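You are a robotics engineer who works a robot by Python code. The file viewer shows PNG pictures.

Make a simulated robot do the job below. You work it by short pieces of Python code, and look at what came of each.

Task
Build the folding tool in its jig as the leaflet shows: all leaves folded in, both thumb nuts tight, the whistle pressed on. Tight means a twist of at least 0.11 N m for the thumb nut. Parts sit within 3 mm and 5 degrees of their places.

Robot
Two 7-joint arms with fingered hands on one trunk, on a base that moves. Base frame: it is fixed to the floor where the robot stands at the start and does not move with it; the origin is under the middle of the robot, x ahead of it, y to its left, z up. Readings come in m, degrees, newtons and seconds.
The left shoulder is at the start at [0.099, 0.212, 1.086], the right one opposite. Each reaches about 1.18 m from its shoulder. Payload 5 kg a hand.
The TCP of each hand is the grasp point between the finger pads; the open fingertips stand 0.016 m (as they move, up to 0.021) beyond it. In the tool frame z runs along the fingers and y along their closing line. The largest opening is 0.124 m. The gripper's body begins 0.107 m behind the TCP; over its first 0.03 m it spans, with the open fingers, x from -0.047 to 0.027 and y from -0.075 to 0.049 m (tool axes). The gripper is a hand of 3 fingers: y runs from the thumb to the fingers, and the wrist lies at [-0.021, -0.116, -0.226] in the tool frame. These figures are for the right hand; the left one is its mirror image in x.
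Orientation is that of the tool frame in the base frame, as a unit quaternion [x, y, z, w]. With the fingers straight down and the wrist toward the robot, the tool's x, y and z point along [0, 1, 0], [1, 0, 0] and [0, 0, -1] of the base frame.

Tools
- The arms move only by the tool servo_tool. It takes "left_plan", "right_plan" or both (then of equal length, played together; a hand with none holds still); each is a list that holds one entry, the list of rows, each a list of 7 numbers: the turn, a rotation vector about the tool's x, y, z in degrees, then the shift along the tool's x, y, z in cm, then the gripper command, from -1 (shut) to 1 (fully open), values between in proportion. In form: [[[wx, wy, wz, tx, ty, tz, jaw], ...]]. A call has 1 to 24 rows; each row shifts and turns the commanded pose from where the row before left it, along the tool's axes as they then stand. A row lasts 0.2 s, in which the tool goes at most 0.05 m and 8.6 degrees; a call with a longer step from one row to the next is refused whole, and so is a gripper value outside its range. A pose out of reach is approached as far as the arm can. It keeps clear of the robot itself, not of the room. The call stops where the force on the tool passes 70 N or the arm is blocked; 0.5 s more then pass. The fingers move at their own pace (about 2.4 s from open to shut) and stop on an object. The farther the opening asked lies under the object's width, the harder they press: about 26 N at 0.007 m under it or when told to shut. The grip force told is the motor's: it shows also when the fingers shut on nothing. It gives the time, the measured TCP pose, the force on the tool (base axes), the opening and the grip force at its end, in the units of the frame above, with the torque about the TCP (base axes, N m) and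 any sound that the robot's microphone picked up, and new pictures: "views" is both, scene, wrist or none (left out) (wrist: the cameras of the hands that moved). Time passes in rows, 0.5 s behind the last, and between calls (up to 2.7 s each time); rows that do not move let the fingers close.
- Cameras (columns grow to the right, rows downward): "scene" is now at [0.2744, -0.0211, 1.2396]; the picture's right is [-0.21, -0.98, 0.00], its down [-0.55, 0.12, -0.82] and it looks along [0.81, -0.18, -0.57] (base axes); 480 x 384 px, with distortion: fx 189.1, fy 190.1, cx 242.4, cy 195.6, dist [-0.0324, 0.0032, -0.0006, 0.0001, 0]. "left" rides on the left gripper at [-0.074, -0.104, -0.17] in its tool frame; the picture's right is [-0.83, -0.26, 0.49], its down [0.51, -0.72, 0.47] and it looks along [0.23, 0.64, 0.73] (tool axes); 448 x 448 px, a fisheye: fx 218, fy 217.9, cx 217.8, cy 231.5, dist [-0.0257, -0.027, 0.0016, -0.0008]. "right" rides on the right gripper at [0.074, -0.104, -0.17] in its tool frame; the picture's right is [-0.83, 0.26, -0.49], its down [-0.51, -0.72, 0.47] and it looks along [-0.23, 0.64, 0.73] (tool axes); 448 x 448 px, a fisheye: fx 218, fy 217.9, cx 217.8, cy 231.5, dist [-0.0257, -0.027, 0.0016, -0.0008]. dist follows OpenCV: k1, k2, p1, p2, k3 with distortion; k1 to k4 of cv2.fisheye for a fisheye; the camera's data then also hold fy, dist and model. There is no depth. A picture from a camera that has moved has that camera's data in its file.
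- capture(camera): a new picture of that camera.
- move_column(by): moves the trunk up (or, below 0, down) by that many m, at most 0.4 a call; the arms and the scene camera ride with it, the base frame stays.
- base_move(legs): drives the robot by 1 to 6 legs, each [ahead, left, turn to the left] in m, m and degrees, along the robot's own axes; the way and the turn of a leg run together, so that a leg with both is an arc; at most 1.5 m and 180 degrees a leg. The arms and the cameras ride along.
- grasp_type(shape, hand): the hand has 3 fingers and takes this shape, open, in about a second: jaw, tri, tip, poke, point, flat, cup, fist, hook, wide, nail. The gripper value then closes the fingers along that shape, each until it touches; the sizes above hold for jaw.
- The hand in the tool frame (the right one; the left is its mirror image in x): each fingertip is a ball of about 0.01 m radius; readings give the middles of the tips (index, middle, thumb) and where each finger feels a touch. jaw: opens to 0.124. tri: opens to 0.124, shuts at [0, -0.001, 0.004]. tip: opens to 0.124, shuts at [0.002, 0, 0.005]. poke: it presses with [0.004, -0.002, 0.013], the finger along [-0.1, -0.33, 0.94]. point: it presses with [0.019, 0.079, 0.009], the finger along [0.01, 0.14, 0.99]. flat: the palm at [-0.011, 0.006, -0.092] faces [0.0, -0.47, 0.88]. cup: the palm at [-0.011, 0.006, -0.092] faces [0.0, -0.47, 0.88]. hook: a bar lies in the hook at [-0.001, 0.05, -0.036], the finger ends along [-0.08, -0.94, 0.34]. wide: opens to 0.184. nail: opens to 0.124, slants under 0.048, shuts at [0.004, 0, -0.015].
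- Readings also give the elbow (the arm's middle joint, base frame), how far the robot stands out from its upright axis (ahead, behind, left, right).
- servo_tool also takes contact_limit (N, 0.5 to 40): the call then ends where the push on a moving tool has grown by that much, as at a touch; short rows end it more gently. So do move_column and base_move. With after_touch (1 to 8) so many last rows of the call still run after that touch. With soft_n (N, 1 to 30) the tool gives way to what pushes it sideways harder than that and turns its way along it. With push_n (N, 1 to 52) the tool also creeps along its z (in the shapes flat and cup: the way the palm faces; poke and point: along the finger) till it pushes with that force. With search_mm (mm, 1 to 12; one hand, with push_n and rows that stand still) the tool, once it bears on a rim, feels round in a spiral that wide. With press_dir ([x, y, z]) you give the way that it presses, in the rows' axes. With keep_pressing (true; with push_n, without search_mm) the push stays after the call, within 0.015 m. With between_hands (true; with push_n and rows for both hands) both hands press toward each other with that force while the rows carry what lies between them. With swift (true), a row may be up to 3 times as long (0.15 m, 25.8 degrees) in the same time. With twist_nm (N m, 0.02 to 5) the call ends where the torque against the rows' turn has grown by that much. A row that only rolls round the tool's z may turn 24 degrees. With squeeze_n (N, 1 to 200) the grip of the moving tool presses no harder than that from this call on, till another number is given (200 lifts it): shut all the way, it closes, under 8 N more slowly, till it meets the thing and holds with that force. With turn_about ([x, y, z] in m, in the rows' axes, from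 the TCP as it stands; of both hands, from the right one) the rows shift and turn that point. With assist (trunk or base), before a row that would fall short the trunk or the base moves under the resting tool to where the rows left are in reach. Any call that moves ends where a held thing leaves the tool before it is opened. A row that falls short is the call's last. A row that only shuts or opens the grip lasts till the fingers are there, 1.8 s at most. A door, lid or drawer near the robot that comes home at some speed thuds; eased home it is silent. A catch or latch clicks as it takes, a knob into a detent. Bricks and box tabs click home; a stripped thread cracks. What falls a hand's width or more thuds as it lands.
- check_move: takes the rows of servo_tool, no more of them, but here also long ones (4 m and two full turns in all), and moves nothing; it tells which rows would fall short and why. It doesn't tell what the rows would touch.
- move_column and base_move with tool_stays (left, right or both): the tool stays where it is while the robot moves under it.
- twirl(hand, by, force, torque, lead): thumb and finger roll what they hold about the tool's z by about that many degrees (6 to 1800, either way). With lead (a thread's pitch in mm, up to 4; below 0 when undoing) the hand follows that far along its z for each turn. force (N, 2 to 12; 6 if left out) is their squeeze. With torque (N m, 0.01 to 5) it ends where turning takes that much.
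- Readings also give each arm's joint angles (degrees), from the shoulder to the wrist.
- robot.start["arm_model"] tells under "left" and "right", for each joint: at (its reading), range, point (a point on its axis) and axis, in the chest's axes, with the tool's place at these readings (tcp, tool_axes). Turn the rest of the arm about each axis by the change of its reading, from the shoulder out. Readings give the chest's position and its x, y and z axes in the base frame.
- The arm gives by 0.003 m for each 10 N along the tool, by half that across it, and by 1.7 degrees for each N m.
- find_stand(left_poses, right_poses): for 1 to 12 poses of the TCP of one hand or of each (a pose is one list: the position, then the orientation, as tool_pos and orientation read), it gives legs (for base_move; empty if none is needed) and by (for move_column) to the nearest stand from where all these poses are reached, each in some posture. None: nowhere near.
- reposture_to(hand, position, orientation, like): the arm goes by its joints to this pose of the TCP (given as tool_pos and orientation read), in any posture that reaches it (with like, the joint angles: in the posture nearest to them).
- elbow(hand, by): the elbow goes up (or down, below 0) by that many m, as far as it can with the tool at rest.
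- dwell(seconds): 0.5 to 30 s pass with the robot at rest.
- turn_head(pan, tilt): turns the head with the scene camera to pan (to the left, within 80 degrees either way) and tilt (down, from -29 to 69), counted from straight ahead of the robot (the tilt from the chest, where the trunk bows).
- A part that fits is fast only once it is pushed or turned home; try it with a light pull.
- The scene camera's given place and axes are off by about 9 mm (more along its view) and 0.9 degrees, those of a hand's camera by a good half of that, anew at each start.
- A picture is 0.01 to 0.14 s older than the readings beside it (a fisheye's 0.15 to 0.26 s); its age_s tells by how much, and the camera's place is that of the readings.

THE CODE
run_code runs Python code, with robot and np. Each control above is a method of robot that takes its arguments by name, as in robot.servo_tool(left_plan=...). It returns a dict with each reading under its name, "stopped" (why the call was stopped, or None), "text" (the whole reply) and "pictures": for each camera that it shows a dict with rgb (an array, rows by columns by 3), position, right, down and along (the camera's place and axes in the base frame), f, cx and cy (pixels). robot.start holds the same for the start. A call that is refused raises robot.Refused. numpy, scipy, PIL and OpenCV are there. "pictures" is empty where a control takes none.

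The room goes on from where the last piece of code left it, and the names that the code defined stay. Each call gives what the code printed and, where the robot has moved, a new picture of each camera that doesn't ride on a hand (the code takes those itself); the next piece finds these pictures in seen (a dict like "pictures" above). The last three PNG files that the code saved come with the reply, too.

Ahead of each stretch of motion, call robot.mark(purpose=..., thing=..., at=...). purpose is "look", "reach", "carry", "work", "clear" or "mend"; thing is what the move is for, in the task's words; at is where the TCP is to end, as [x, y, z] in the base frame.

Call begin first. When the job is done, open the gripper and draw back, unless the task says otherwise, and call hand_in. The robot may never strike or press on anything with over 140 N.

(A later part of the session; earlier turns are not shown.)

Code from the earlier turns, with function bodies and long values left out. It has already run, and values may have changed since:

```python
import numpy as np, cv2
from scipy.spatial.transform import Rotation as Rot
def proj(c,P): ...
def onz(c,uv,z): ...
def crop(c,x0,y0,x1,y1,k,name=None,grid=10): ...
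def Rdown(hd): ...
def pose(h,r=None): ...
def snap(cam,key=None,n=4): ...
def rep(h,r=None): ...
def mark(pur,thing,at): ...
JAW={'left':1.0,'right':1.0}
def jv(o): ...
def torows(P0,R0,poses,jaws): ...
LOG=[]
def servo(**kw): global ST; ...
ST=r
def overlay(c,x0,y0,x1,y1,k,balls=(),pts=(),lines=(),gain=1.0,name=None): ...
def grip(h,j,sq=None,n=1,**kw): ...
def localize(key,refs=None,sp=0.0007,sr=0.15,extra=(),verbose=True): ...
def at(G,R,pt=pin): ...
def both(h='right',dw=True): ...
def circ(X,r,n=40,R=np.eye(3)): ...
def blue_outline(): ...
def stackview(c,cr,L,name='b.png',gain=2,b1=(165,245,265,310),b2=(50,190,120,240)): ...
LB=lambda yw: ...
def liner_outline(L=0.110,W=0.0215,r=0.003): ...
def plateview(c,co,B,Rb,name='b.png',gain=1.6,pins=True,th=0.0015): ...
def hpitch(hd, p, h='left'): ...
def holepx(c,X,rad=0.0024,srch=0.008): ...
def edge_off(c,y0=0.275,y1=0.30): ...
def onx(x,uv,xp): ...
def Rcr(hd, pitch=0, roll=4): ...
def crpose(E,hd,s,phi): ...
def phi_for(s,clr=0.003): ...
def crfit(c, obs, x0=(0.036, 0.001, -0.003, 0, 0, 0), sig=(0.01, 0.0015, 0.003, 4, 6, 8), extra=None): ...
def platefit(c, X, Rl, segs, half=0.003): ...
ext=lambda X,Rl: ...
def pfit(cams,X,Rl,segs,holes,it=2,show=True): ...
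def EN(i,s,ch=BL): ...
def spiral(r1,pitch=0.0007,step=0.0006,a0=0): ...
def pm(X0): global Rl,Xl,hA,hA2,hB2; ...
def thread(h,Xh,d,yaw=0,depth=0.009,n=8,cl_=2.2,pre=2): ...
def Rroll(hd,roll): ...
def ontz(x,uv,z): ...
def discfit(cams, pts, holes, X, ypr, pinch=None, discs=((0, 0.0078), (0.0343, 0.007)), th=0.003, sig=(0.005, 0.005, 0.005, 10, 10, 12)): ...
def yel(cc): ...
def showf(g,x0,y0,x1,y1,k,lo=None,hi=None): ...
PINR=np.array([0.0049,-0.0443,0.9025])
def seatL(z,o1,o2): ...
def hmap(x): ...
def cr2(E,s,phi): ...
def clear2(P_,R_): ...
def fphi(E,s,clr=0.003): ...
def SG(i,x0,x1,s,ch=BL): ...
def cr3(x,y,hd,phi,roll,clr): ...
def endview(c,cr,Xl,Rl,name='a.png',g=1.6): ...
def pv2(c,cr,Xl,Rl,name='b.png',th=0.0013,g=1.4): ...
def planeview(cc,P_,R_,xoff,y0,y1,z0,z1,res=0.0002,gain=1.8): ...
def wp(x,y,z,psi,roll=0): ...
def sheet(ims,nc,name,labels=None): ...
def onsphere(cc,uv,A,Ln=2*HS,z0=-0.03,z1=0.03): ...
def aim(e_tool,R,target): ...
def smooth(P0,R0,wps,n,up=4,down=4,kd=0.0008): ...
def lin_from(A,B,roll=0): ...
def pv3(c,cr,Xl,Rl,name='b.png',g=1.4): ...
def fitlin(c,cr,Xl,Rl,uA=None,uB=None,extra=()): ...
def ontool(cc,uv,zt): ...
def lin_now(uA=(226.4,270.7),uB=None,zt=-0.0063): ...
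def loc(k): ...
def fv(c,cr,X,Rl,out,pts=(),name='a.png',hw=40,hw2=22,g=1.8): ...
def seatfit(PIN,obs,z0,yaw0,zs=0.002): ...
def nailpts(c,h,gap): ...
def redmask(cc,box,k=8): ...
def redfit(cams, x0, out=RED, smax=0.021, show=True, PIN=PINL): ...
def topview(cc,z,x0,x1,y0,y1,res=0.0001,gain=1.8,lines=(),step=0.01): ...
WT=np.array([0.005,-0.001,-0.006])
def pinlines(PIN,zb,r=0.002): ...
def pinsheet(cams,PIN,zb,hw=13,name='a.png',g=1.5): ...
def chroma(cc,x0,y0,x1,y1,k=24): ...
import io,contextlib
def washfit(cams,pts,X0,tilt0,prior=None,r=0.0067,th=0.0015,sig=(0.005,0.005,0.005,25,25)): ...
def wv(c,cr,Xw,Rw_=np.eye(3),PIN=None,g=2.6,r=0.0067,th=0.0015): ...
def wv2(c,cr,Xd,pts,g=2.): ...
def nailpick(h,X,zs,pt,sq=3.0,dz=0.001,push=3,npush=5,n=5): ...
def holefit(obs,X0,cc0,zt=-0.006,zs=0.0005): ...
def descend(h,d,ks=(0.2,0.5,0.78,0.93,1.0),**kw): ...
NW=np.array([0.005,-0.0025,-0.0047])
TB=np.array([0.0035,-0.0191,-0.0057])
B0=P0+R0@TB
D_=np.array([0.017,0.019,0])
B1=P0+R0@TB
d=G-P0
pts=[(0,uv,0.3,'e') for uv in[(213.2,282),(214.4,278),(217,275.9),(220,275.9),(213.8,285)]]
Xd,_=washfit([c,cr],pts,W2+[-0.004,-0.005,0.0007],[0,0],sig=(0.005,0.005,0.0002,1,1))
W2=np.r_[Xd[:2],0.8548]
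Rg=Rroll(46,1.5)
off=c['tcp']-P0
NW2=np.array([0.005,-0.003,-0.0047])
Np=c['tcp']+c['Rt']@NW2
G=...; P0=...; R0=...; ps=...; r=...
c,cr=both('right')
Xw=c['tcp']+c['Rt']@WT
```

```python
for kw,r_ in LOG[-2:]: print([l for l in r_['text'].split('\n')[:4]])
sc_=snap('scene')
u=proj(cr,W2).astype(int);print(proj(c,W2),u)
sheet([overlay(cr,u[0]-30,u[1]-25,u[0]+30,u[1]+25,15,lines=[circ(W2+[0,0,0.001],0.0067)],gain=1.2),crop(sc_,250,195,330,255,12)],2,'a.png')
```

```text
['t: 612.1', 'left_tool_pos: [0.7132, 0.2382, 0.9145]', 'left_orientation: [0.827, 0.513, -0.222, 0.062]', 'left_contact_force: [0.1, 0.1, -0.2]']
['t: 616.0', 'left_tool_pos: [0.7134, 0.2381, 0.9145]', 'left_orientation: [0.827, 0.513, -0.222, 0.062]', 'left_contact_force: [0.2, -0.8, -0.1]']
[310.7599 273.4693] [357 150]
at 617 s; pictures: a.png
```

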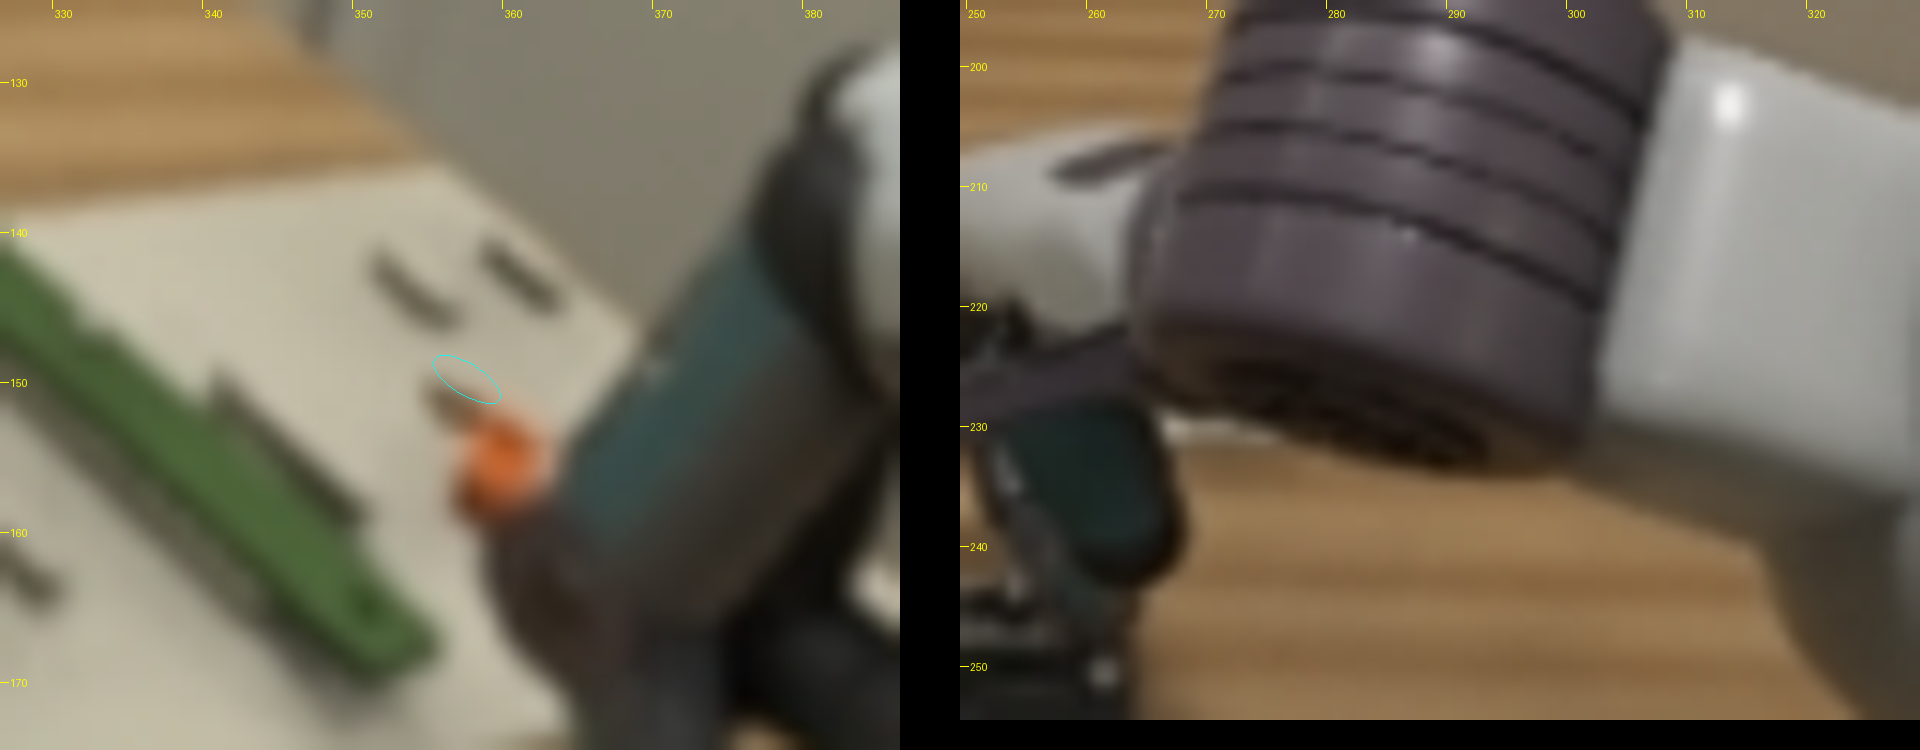

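```python
Xd=onz(cr,(356.4,151.6),0.8555);print(Xd)
P0,R0=pose('right');JAW['right']=jv(0.0165);j=JAW['right']
Rg=Rroll(46,1.5);W2=np.r_[Xd[:2],0.8548];G=W2+[0.002,-0.003,0.02]-Rg@NW;mark('mend','washer',G)
ps=smooth(P0,R0,[(P0+[0.012,-0.010,0.014],Rdown(15)),(np.array([0.09,-0.12,0.925]),Rdown(30)),(G+[-0.005,0.005,0.02],Rroll(44,1.5)),(G,Rg)],13,up=3,down=4)
rows=torows(P0,R0,ps,[j]*len(ps));print(np.abs(rows).max(0));r=servo(right_plan=[rows]);rep('right')
c,cr=both('right');Np=c['tcp']+c['Rt']@NW;print(Np)
topview(c,0.856,0.11,0.23,-0.28,-0.14,res=0.00012,gain=1.3,lines=[circ(W2+[0,0,0.0015],0.0067)]).save('b.png')
```

```text
[ 0.1678 -0.2032  0.8555]
[1.0255 0.0441 4.2917 2.6844 1.4248 1.1561 0.7339]
right t 619.5 P [ 0.1748 -0.2078  0.8693] hd 46.0 z [ 0.013  0.014 -1.   ] F [0.1 0.9 0.1] M [0.009 0.004 0.01 ] open 0.0159 g 0.0 q [87.9, 48.1, -63.1, 90.0, 77.6, -56.0, -11.3] stop None
touch None tips [[0.0048, 0.0176, -0.0133], [0.002, -0.0205, -0.0165]] open 0.0159 meanF [-0.2  0.1 -0.2]
R222 leaf pts 20 rms 0.12 {'jsR': [-0.1, -0.1]} d [-0.18  0.17  0.02] [-0.07  0.09 -0.12] tcp [ 0.1743 -0.2084  0.8688]
L222 leaf pts 92 rms 0.09 {'jsL': [-0.3, -0.1], 'nutL': [0.1, -0.1]} d [ 1.12 -0.18 -0.16] [0.04 0.04 0.08] tcp [-0.0007  0.2332  0.914 ]
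[ 0.1689 -0.2068  0.8735]
at 620 s; pictures: scene, b.png
```

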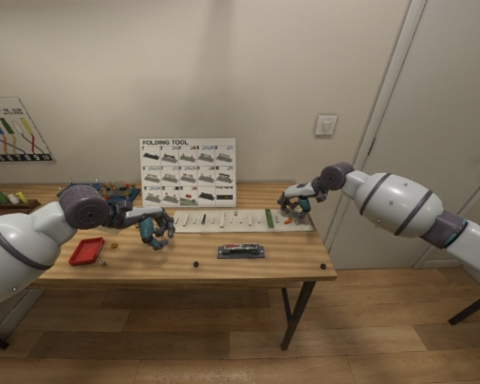

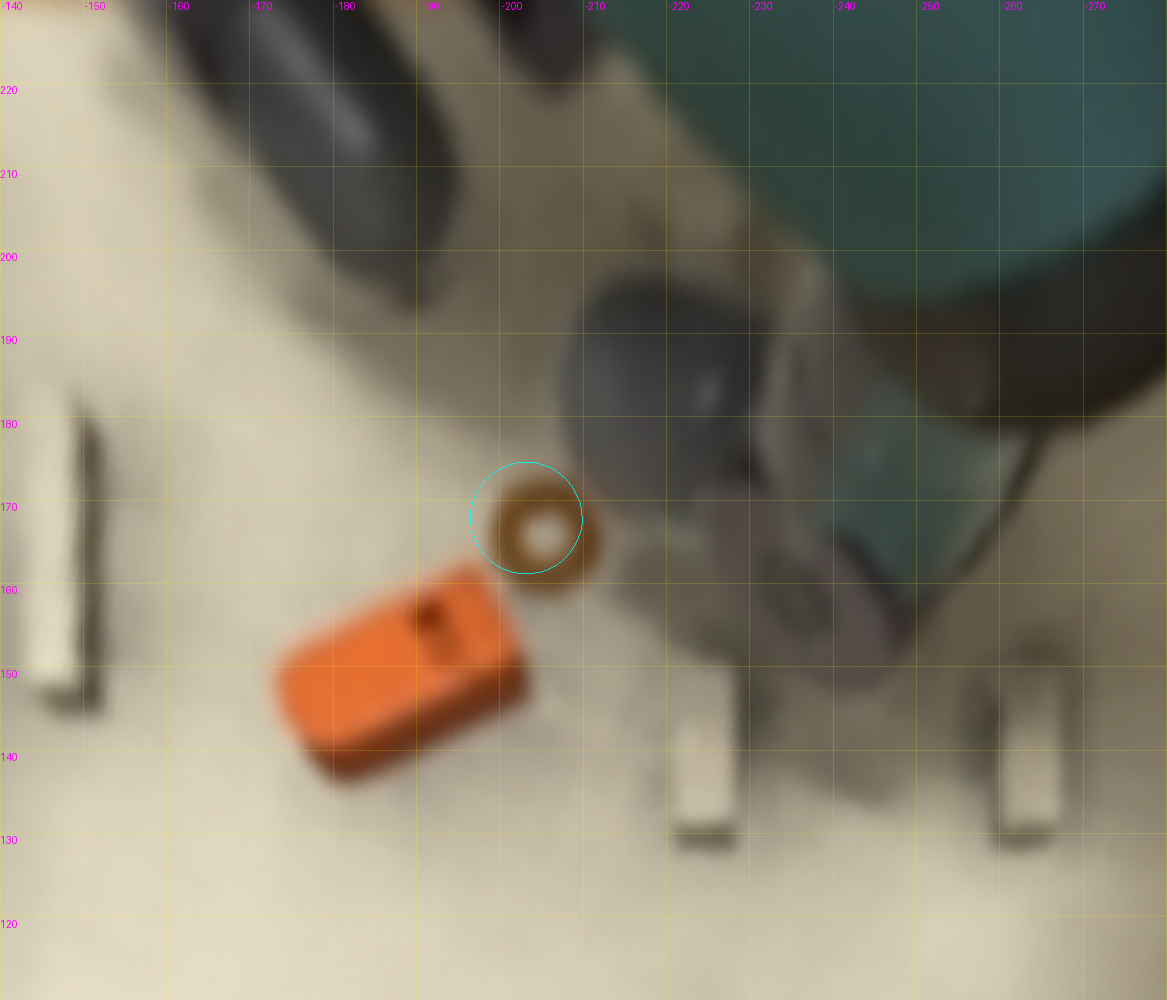

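```python
W2=np.array([0.1659,-0.2055,0.8548]);Rg=Rroll(73,1.5);P0,R0=pose('right');off=c['tcp']-P0;NG2=np.array([0.004,-0.002,-0.0047])
N0=P0+R0@NG2;N1=W2+[0,0,0.006]-off;ps=[at(N0+(N1-N0)*[a,a,b],Rroll(46+27*a,1.5),NG2) for a,b in((0.1,0.02),(0.32,0.08),(0.58,0.18),(0.82,0.35),(0.96,0.6),(1,0.85),(1,1))]
mark('mend','washer',ps[-1][0]);r=servo(right_plan=[torows(P0,R0,ps,[JAW['right']]*len(ps))]);rep('right')
c,cr=both('right');Np=c['tcp']+c['Rt']@NG2;print((Np-W2)*1000)
wv2(c,cr,W2+[0,0,0.00075],[Np],g=1.5)
```

```text
right t 622.0 P [ 0.1705 -0.2033  0.8556] hd 73.0 z [ 0.003  0.032 -0.999] F [ 0.7 -0.5  0.1] M [ 0.007 -0.019 -0.01 ] open 0.0159 g 0.2 q [88.6, 43.7, -61.6, 79.3, 96.7, -65.5, -48.7] stop None
touch None tips [[0.0048, 0.0176, -0.0133], [0.002, -0.0205, -0.0165]] open 0.0159 meanF [-0.1 -0.1 -0.2]
R223 leaf pts 7 rms 0.24 {'jsR': [-0.1, 0.0]} d [-0.19 -0.56 -0.28] [-0.08 -0.07  0.01] tcp [ 0.1706 -0.205   0.8553]
L223 leaf pts 91 rms 0.09 {'jsL': [-0.2, -0.1], 'nutL': [0.0, -0.1]} d [ 1.06 -0.18 -0.15] [0.03 0.03 0.07] tcp [-0.0008  0.2333  0.914 ]
[ 0.2811 -0.4094  5.1708]
at 623 s; pictures: scene, a.png
```

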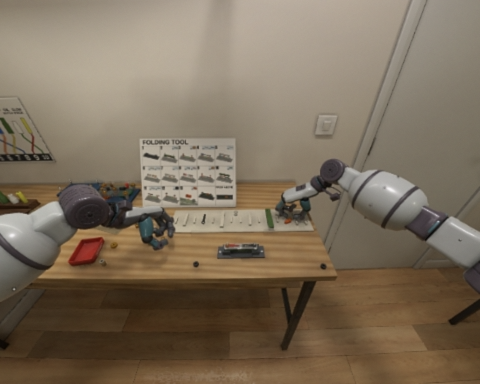

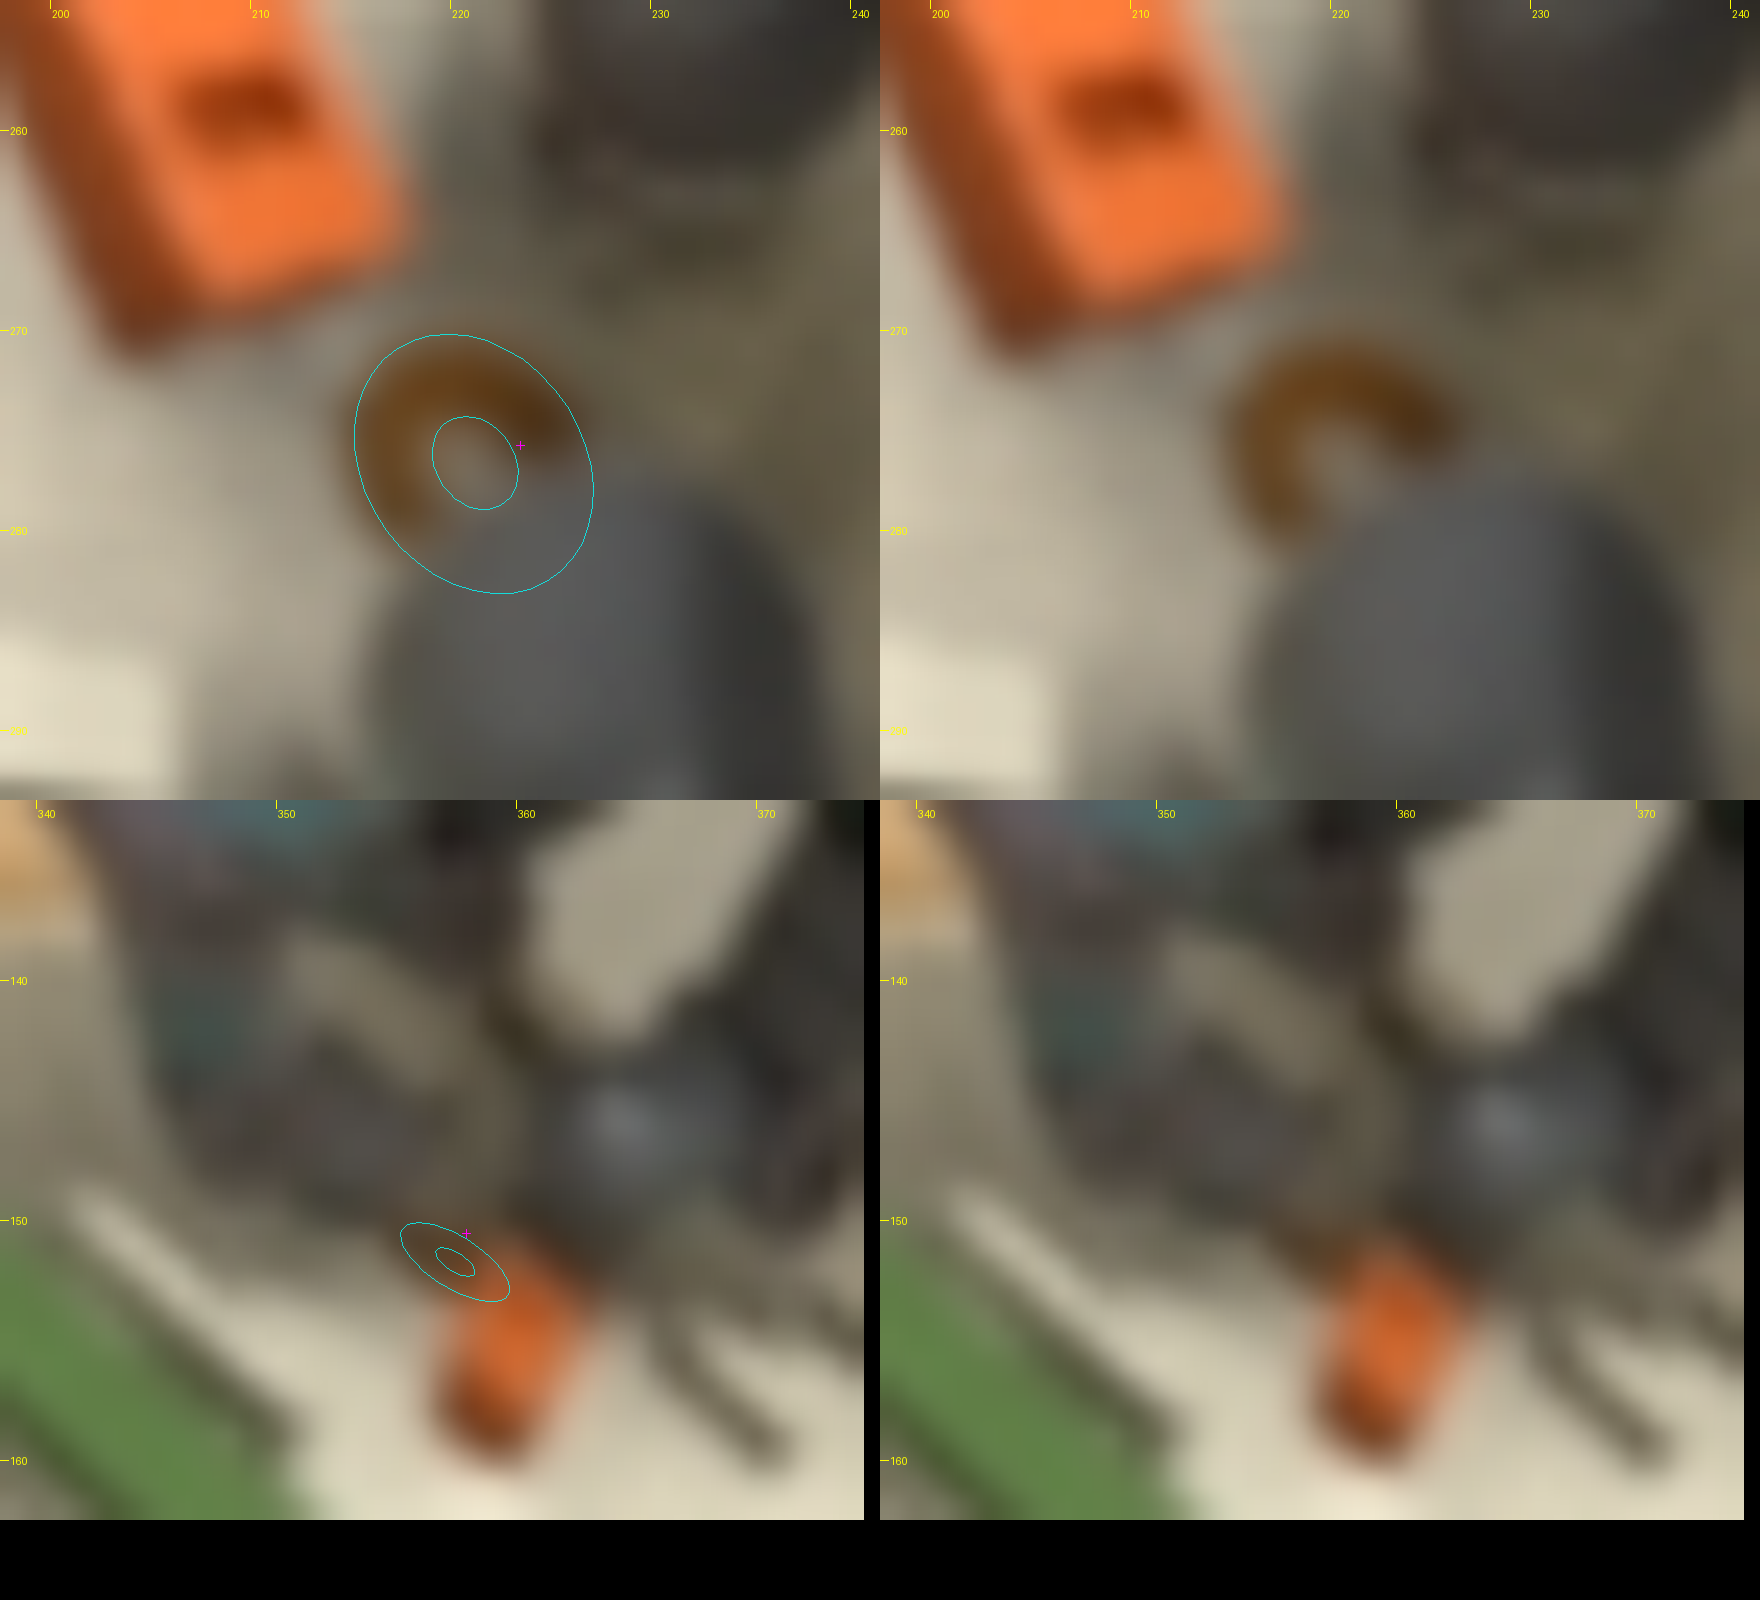

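```python
tp=lambda X:(np.array(X)-c['tcp'])@c['Rt']
print([tp(ontool(c,uv,-0.0057)).round(4) for uv in((224,275),(223.7,275.2),(222.5,276.5))])
Xa=onz(c,(220.8,276.8),0.8556);print(Xa)
NG3=tp(ontool(c,(224.2,274.8),-0.0057));d=Xa-(c['tcp']+c['Rt']@NG3)+[0,0,0.0008];print(d*1000)
P0,R0=pose('right');ps=[(P0+d*[a,a,b],R0) for a,b in((0.6,0.25),(1,0.65),(1,1))];j=JAW['right']
r=servo(right_plan=[torows(P0,R0,ps,[j]*3)]);grip('right',j,n=5,push_n=3.2)
c,cr=both('right',dw=False);Np=c['tcp']+c['Rt']@NG3
wv2(c,cr,Np,[Np],g=1.5)
```

```text
[array([ 0.0042, -0.0016, -0.0057]), array([ 0.0044, -0.0019, -0.0057]), array([ 0.0053, -0.0038, -0.0057])]
[ 0.1658 -0.2054  0.8556]
[-0.5341 -0.1909 -4.5919]
right t 624.6 P [ 0.1687 -0.2039  0.85  ] hd 72.9 z [ 0.005  0.032 -0.999] F [-0.5  0.1  1.7] M [0.008 0.035 0.02 ] open 0.0169 g 0.1 q [88.1, 43.6, -61.6, 79.3, 96.5, -65.2, -48.9] stop None
   tips [[0.0049, 0.0176, -0.0148], [-0.0132, -0.0045, -0.057], [0.0029, -0.0194, -0.0173]] ['right_touch: [[0.0093, 0.0123, -0.0044], -, [0.0035, -0.0193, -0.006]]']
touch [[0.0093, 0.0123, -0.0044], None, [0.0035, -0.0193, -0.006]] tips [[0.0049, 0.0176, -0.0148], [0.0029, -0.0194, -0.0173]] open 0.0169 meanF [0.2 0.1 2.4]
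R224 leaf pts 6 rms 0.23 {'jsR': [-0.0, 0.0]} d [ 0.29 -0.28 -0.08] [-0.03 -0.09 -0.04] tcp [ 0.1687 -0.2046  0.8491]
L224 leaf pts 92 rms 0.09 {'jsL': [-0.2, -0.2], 'nutL': [0.0, -0.1]} d [ 1.08 -0.11 -0.07] [0.03 0.03 0.06] tcp [-0.001   0.2333  0.914 ]
at 625 s; pictures: scene, a.png
```

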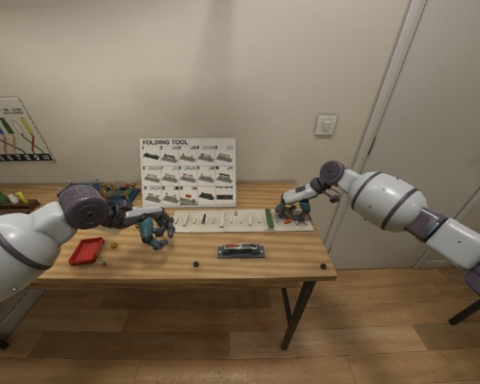

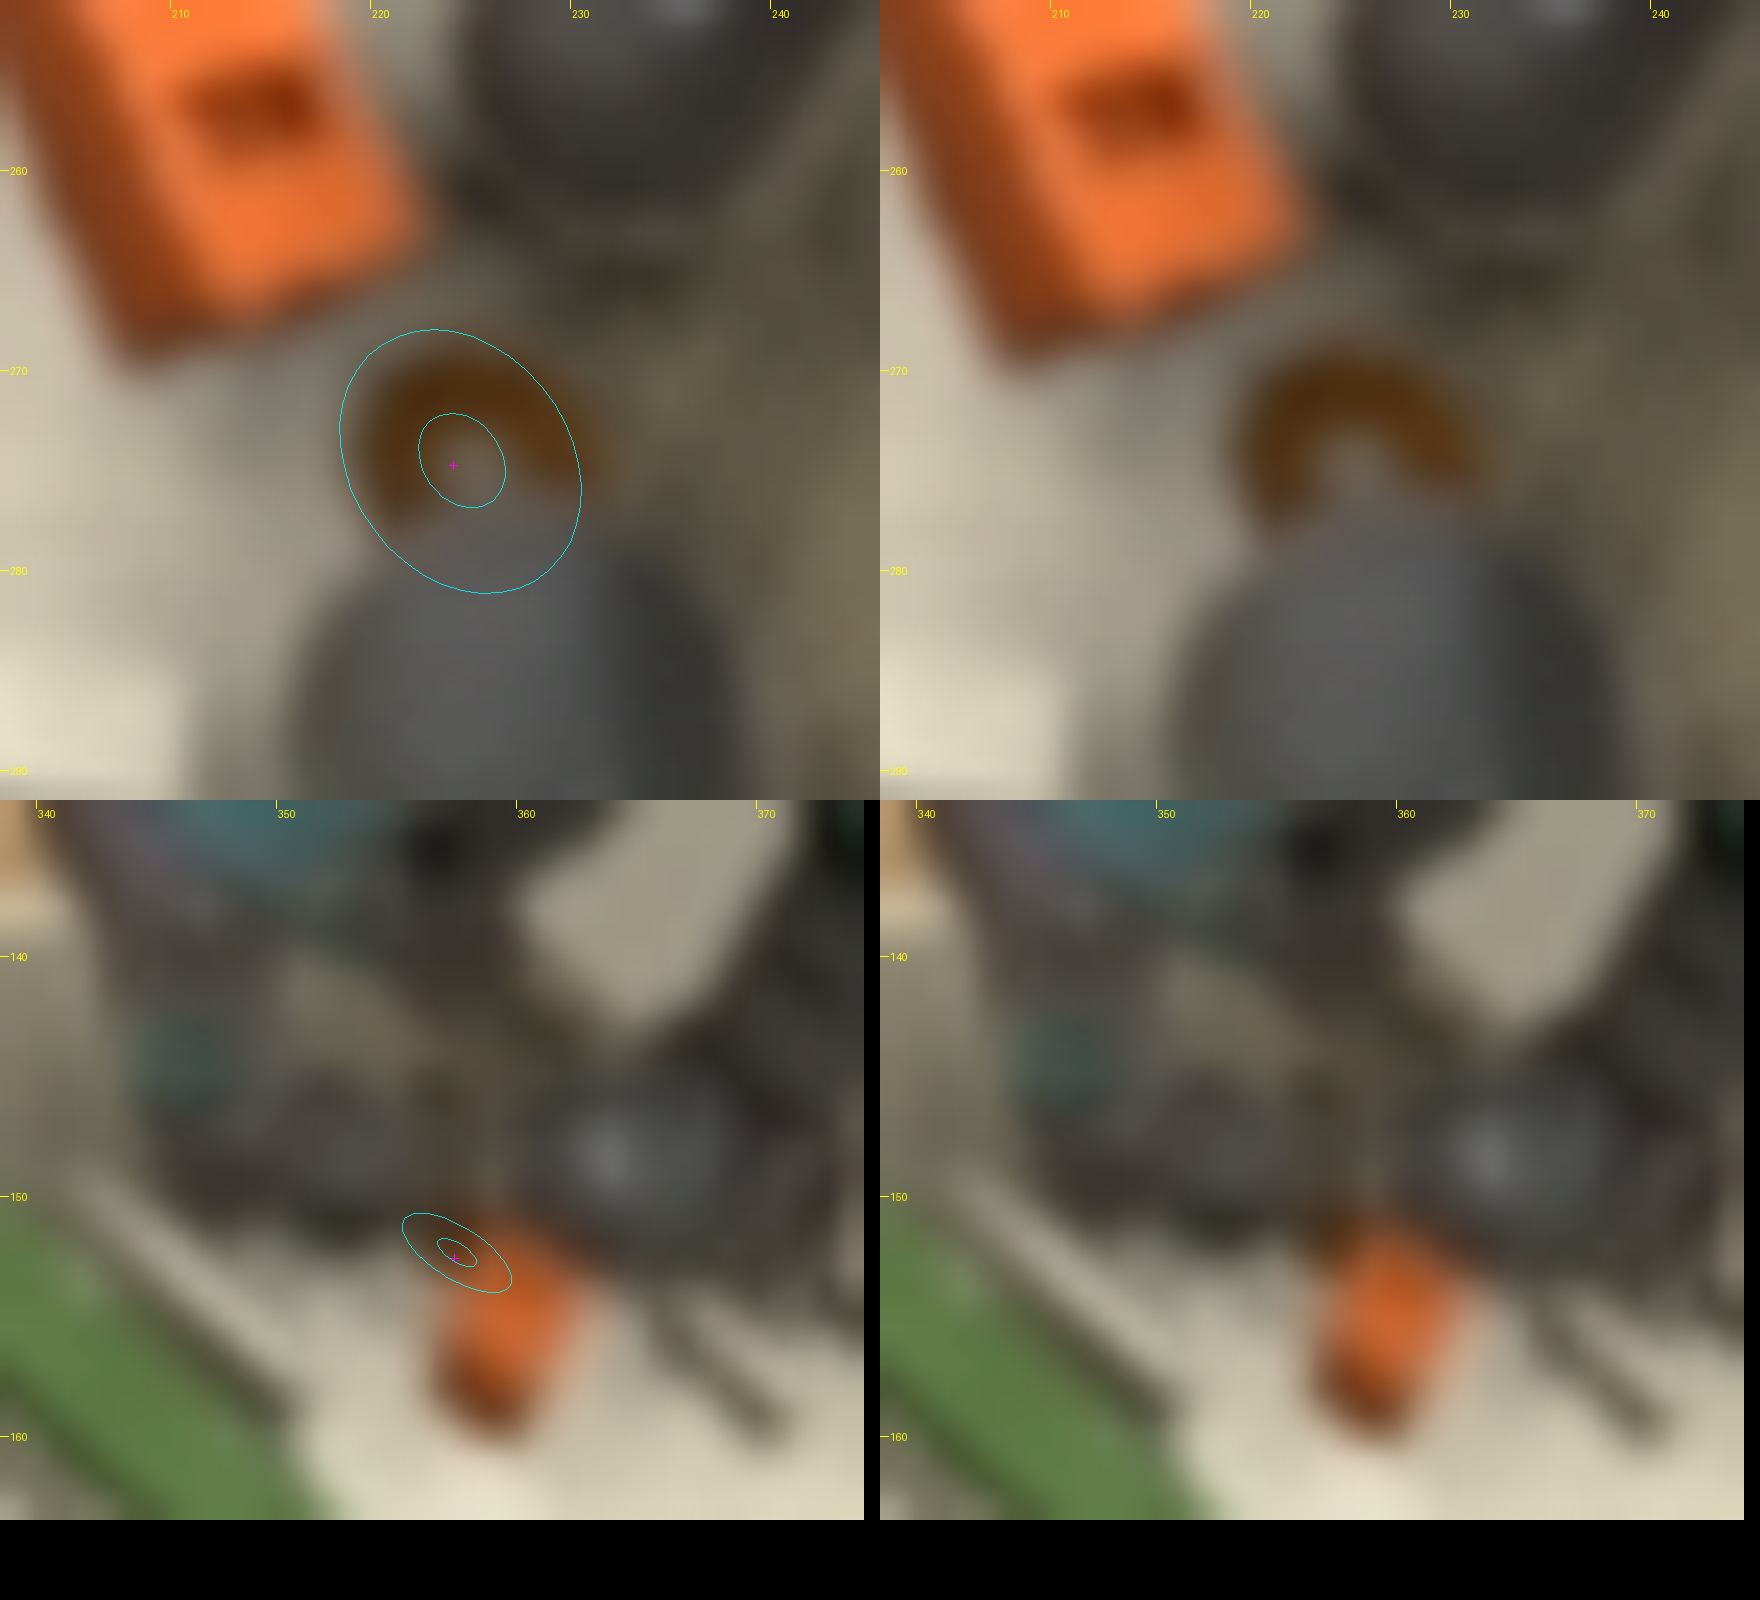

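```python
grip('right',-1,3.0,push_n=3.2)
c,cr=both('right');print(ST['right_gripper_force']);Xw=c['tcp']+c['Rt']@WT
wv(c,cr,Xw,g=2.2)
```

```text
right t 625.3 P [ 0.169  -0.204   0.8499] hd 72.9 z [ 0.007  0.032 -0.999] F [0.6 0.  4.7] M [ 0.024  0.02  -0.02 ] open 0.0073 g 3.1 q [88.1, 43.6, -61.6, 79.3, 96.5, -65.2, -48.9] stop None
   tips [[0.0069, 0.0136, -0.0136], [-0.0132, -0.0045, -0.057], [0.0026, -0.0144, -0.0156]] ['right_touch: [[0.0071, 0.0074, -0.0049], -, [0.0024, -0.0091, -0.0063]]']
touch [[0.0064, 0.0052, -0.0054], None, [0.0019, -0.01, -0.0061]] tips [[0.0058, 0.0126, -0.0156], [0.0025, -0.0148, -0.0172]] open 0.0074 meanF [0.6 1.  3.4]
R225 leaf pts 6 rms 0.08 {'jsR': [-0.1, -0.0]} d [-0.58 -1.14 -0.5 ] [-0.04  0.04  0.02] tcp [ 0.1694 -0.2041  0.849 ]
L225 leaf pts 92 rms 0.09 {'jsL': [-0.2, -0.1], 'nutL': [0.1, -0.1]} d [ 1.15 -0.2  -0.25] [0.03 0.06 0.06] tcp [-0.0009  0.2333  0.914 ]
2.7
at 626 s; pictures: scene, a.png
```

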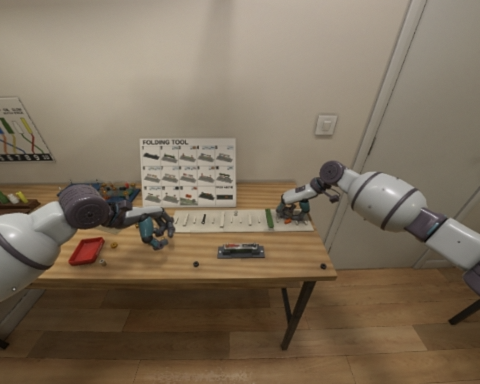

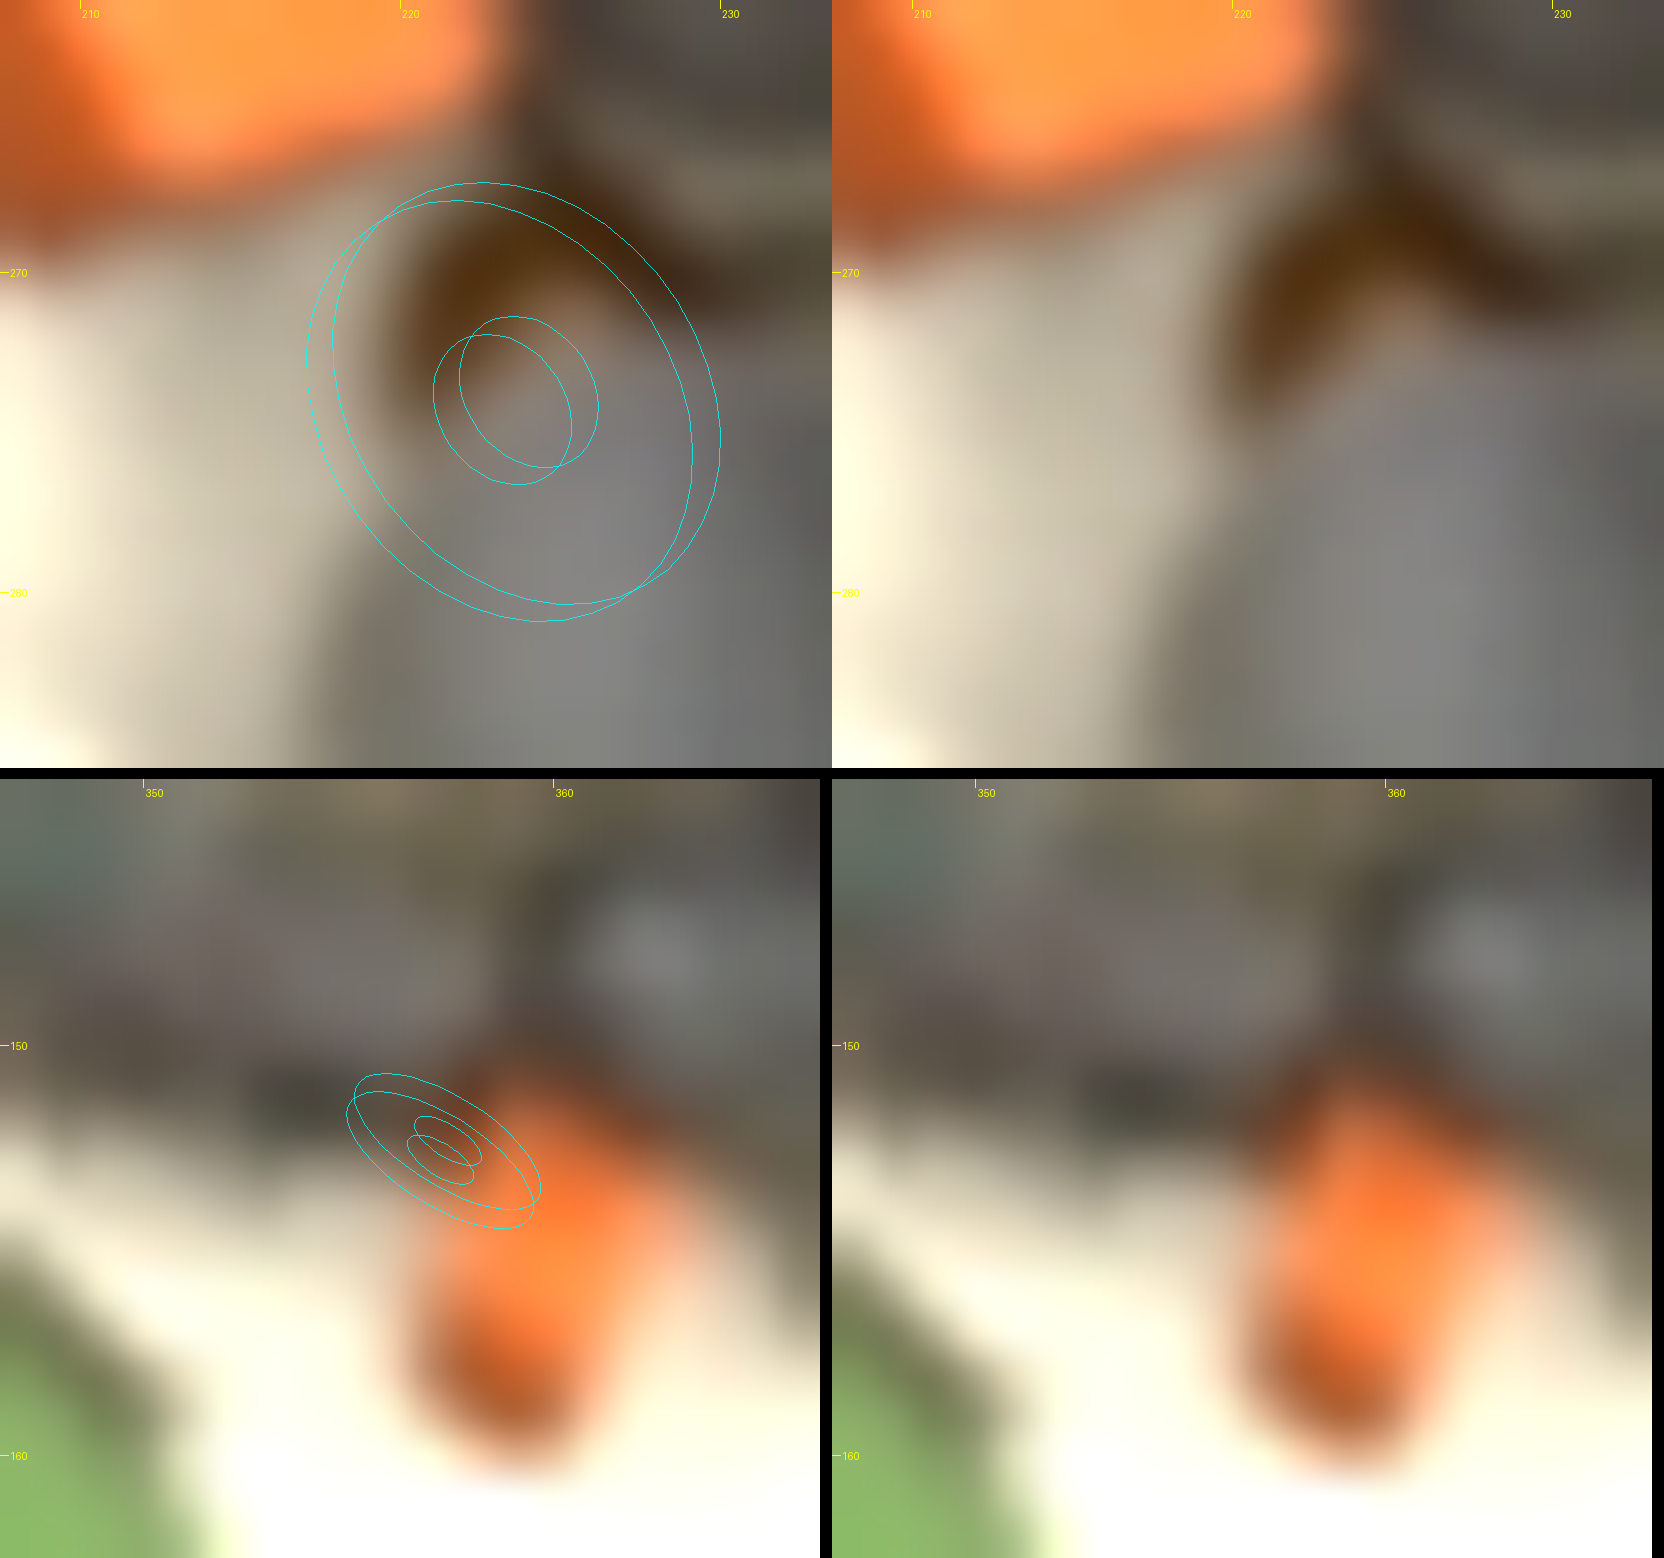

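```python
WT=np.array([0.004,-0.001,-0.006]);P0,R0=pose('right');Rp=Rroll(12,1.5);G=PINR+[0,0,0.010]-Rp@WT;mark('carry','washer',G)
ps=[(P0+[0,0,s],R0) for s in(0.003,0.009,0.017)]
ps+=smooth(ps[-1][0],R0,[(P0+[-0.008,0.006,0.05],Rroll(68,1.5)),(np.array([0.08,-0.11,0.93]),Rroll(36,1.5)),(G+[0.005,-0.004,0.014],Rroll(14,1.5)),(G,Rp)],16,up=1,down=5)
rows=torows(P0,R0,ps,[-1]*len(ps));print(np.abs(rows).max(0))
r=servo(right_plan=[rows]);rep('right')
c,cr=both('right')
Xw=c['tcp']+c['Rt']@WT;print((Xw-PINR)*1000)
wv(c,cr,Xw,PIN=PINR,g=2.0)
```

```text
[0.1435 0.2435 6.1154 2.0411 0.781  2.0611 1.    ]
right t 630.1 P [ 0.0065 -0.0483  0.9057] hd 12.3 z [ 0.023  0.006 -1.   ] F [ 1.1 -0.4 -0.3] M [-0.032 -0.002 -0.04 ] open 0.0069 g 2.4 q [85.7, 42.2, -67.9, 124.8, 36.3, -84.3, 61.5] stop None
touch [[0.0052, 0.0065, -0.0057], None, [0.0033, -0.0073, -0.0058]] tips [[0.0056, 0.0123, -0.0136], [0.0028, -0.0153, -0.0159]] open 0.0069 meanF [-0.1 -0.2 -0.2]
R226 leaf pts 65 rms 0.11 {'jsL': [0.1, -0.4], 'nutL': [-0.1, -0.0]} d [0.77 0.48 0.45] [ 0.02  0.16 -0.06] tcp [ 0.0064 -0.0488  0.9053]
L226 leaf pts 92 rms 0.09 {'jsL': [-0.3, -0.2], 'nutL': [0.1, -0.1]} d [ 1.1  -0.14 -0.2 ] [0.03 0.04 0.07] tcp [-0.0007  0.2333  0.9139]
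[-0.5005 -0.8355  8.7373]
at 631 s; pictures: scene, a.png
```

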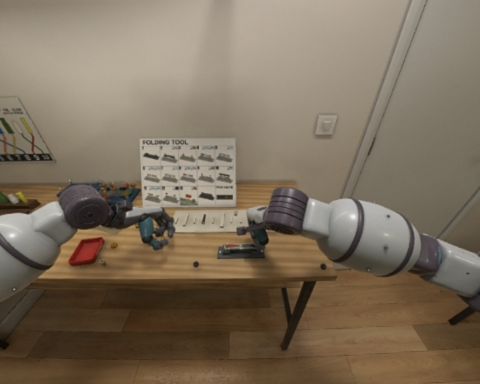

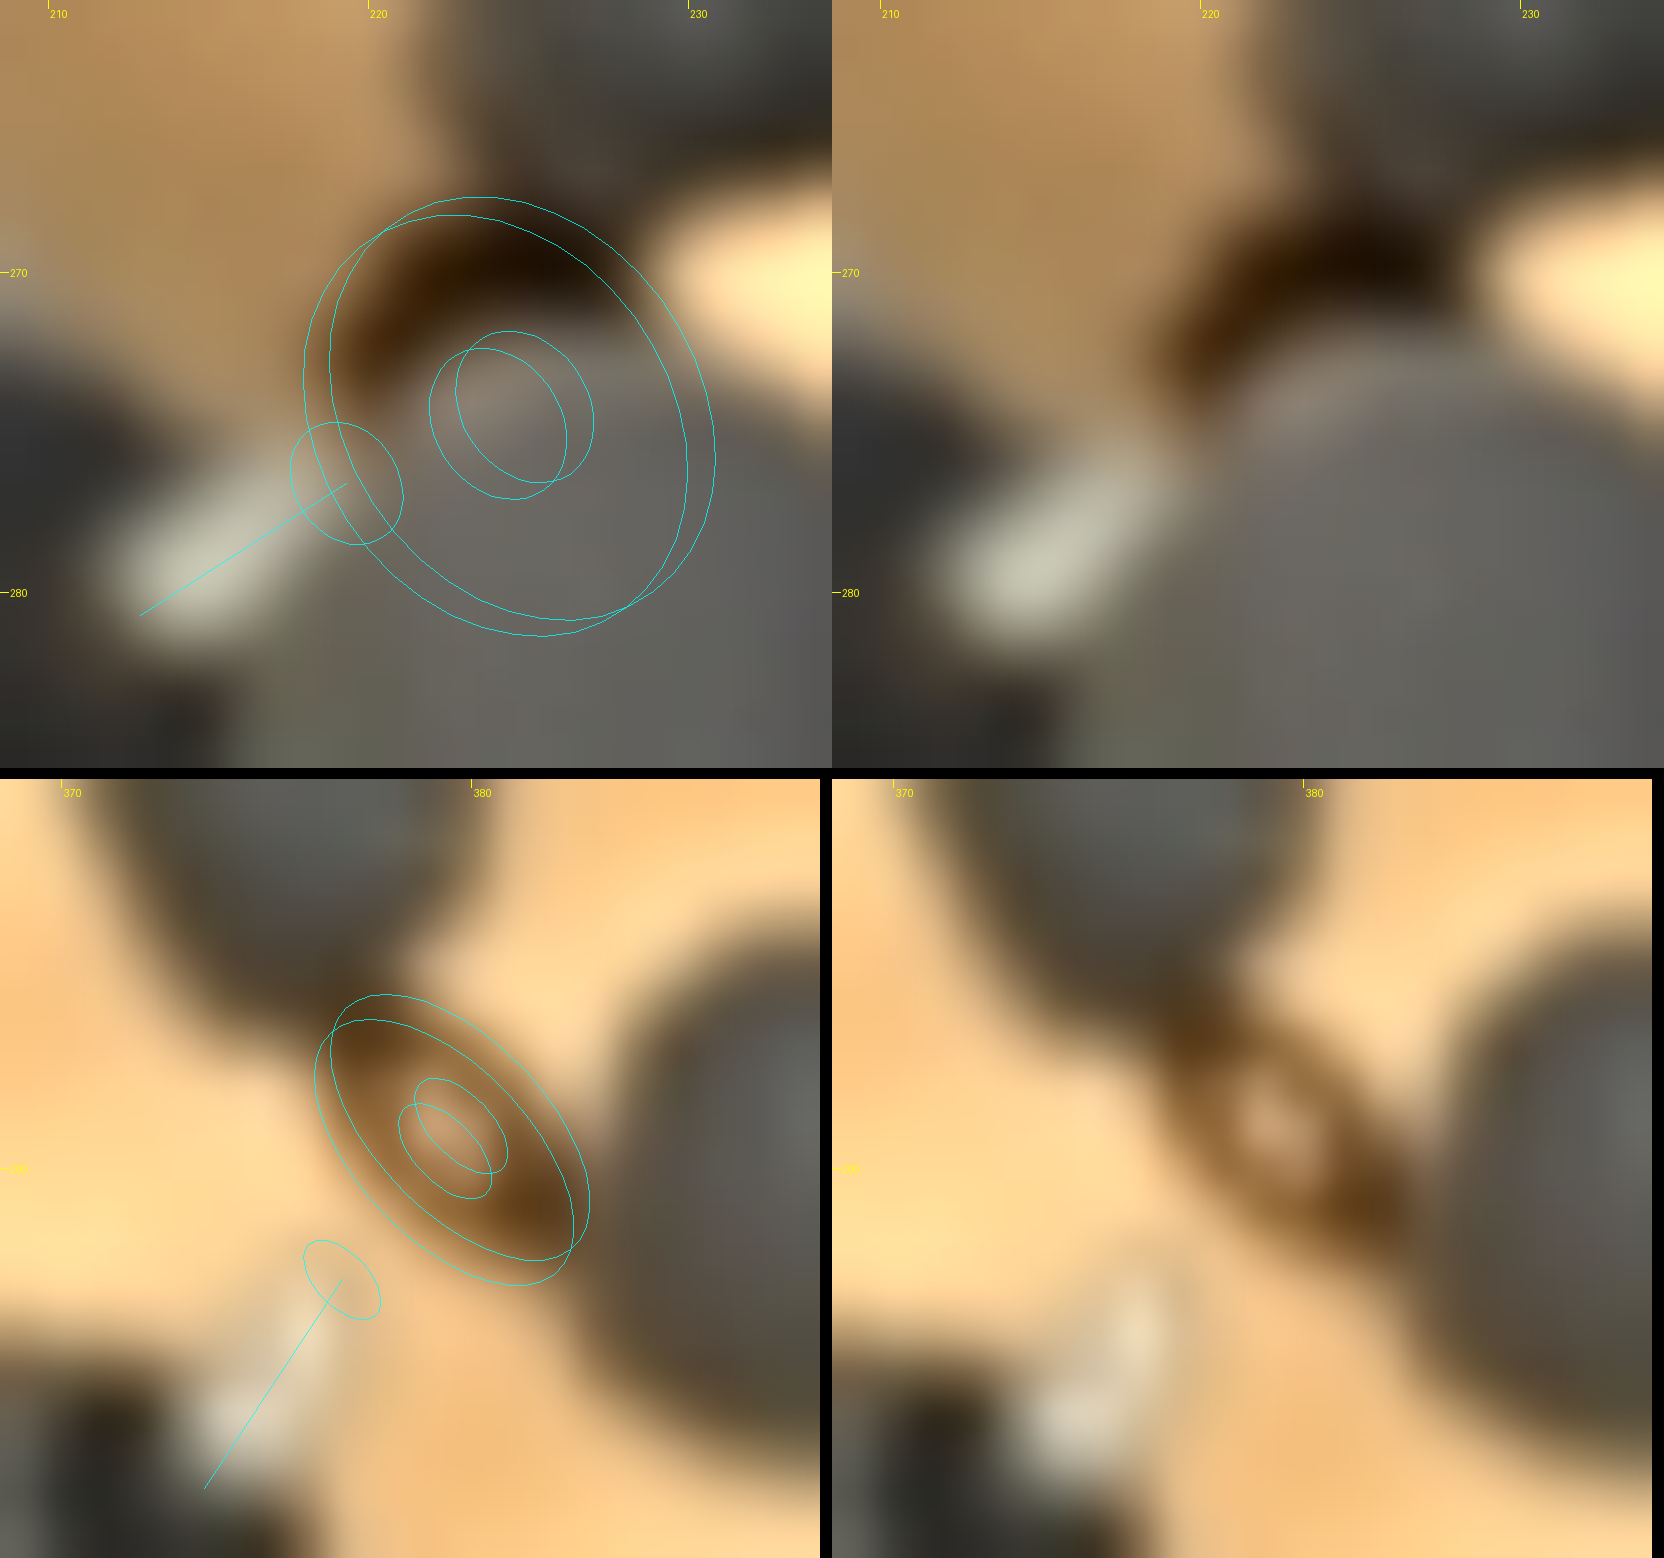

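```python
with contextlib.redirect_stdout(io.StringIO()): LC={k:localize(k) for k in['R200','R204','R207','R221']}
PINR=np.array([0.0049,-0.0441,0.9025])
pinsheet([LC[k] for k in['R200','R204','R207','R221']],PINR,0.8893,g=1.2)
print([LC[k]['position'].round(3) for k in LC])
```

```text
[array([ 0.03 , -0.052,  1.047]), array([ 0.077, -0.064,  1.035]), array([-0.029, -0.052,  1.022]), array([-0.114,  0.003,  1.073])]
at 631 s; pictures: a.png
```

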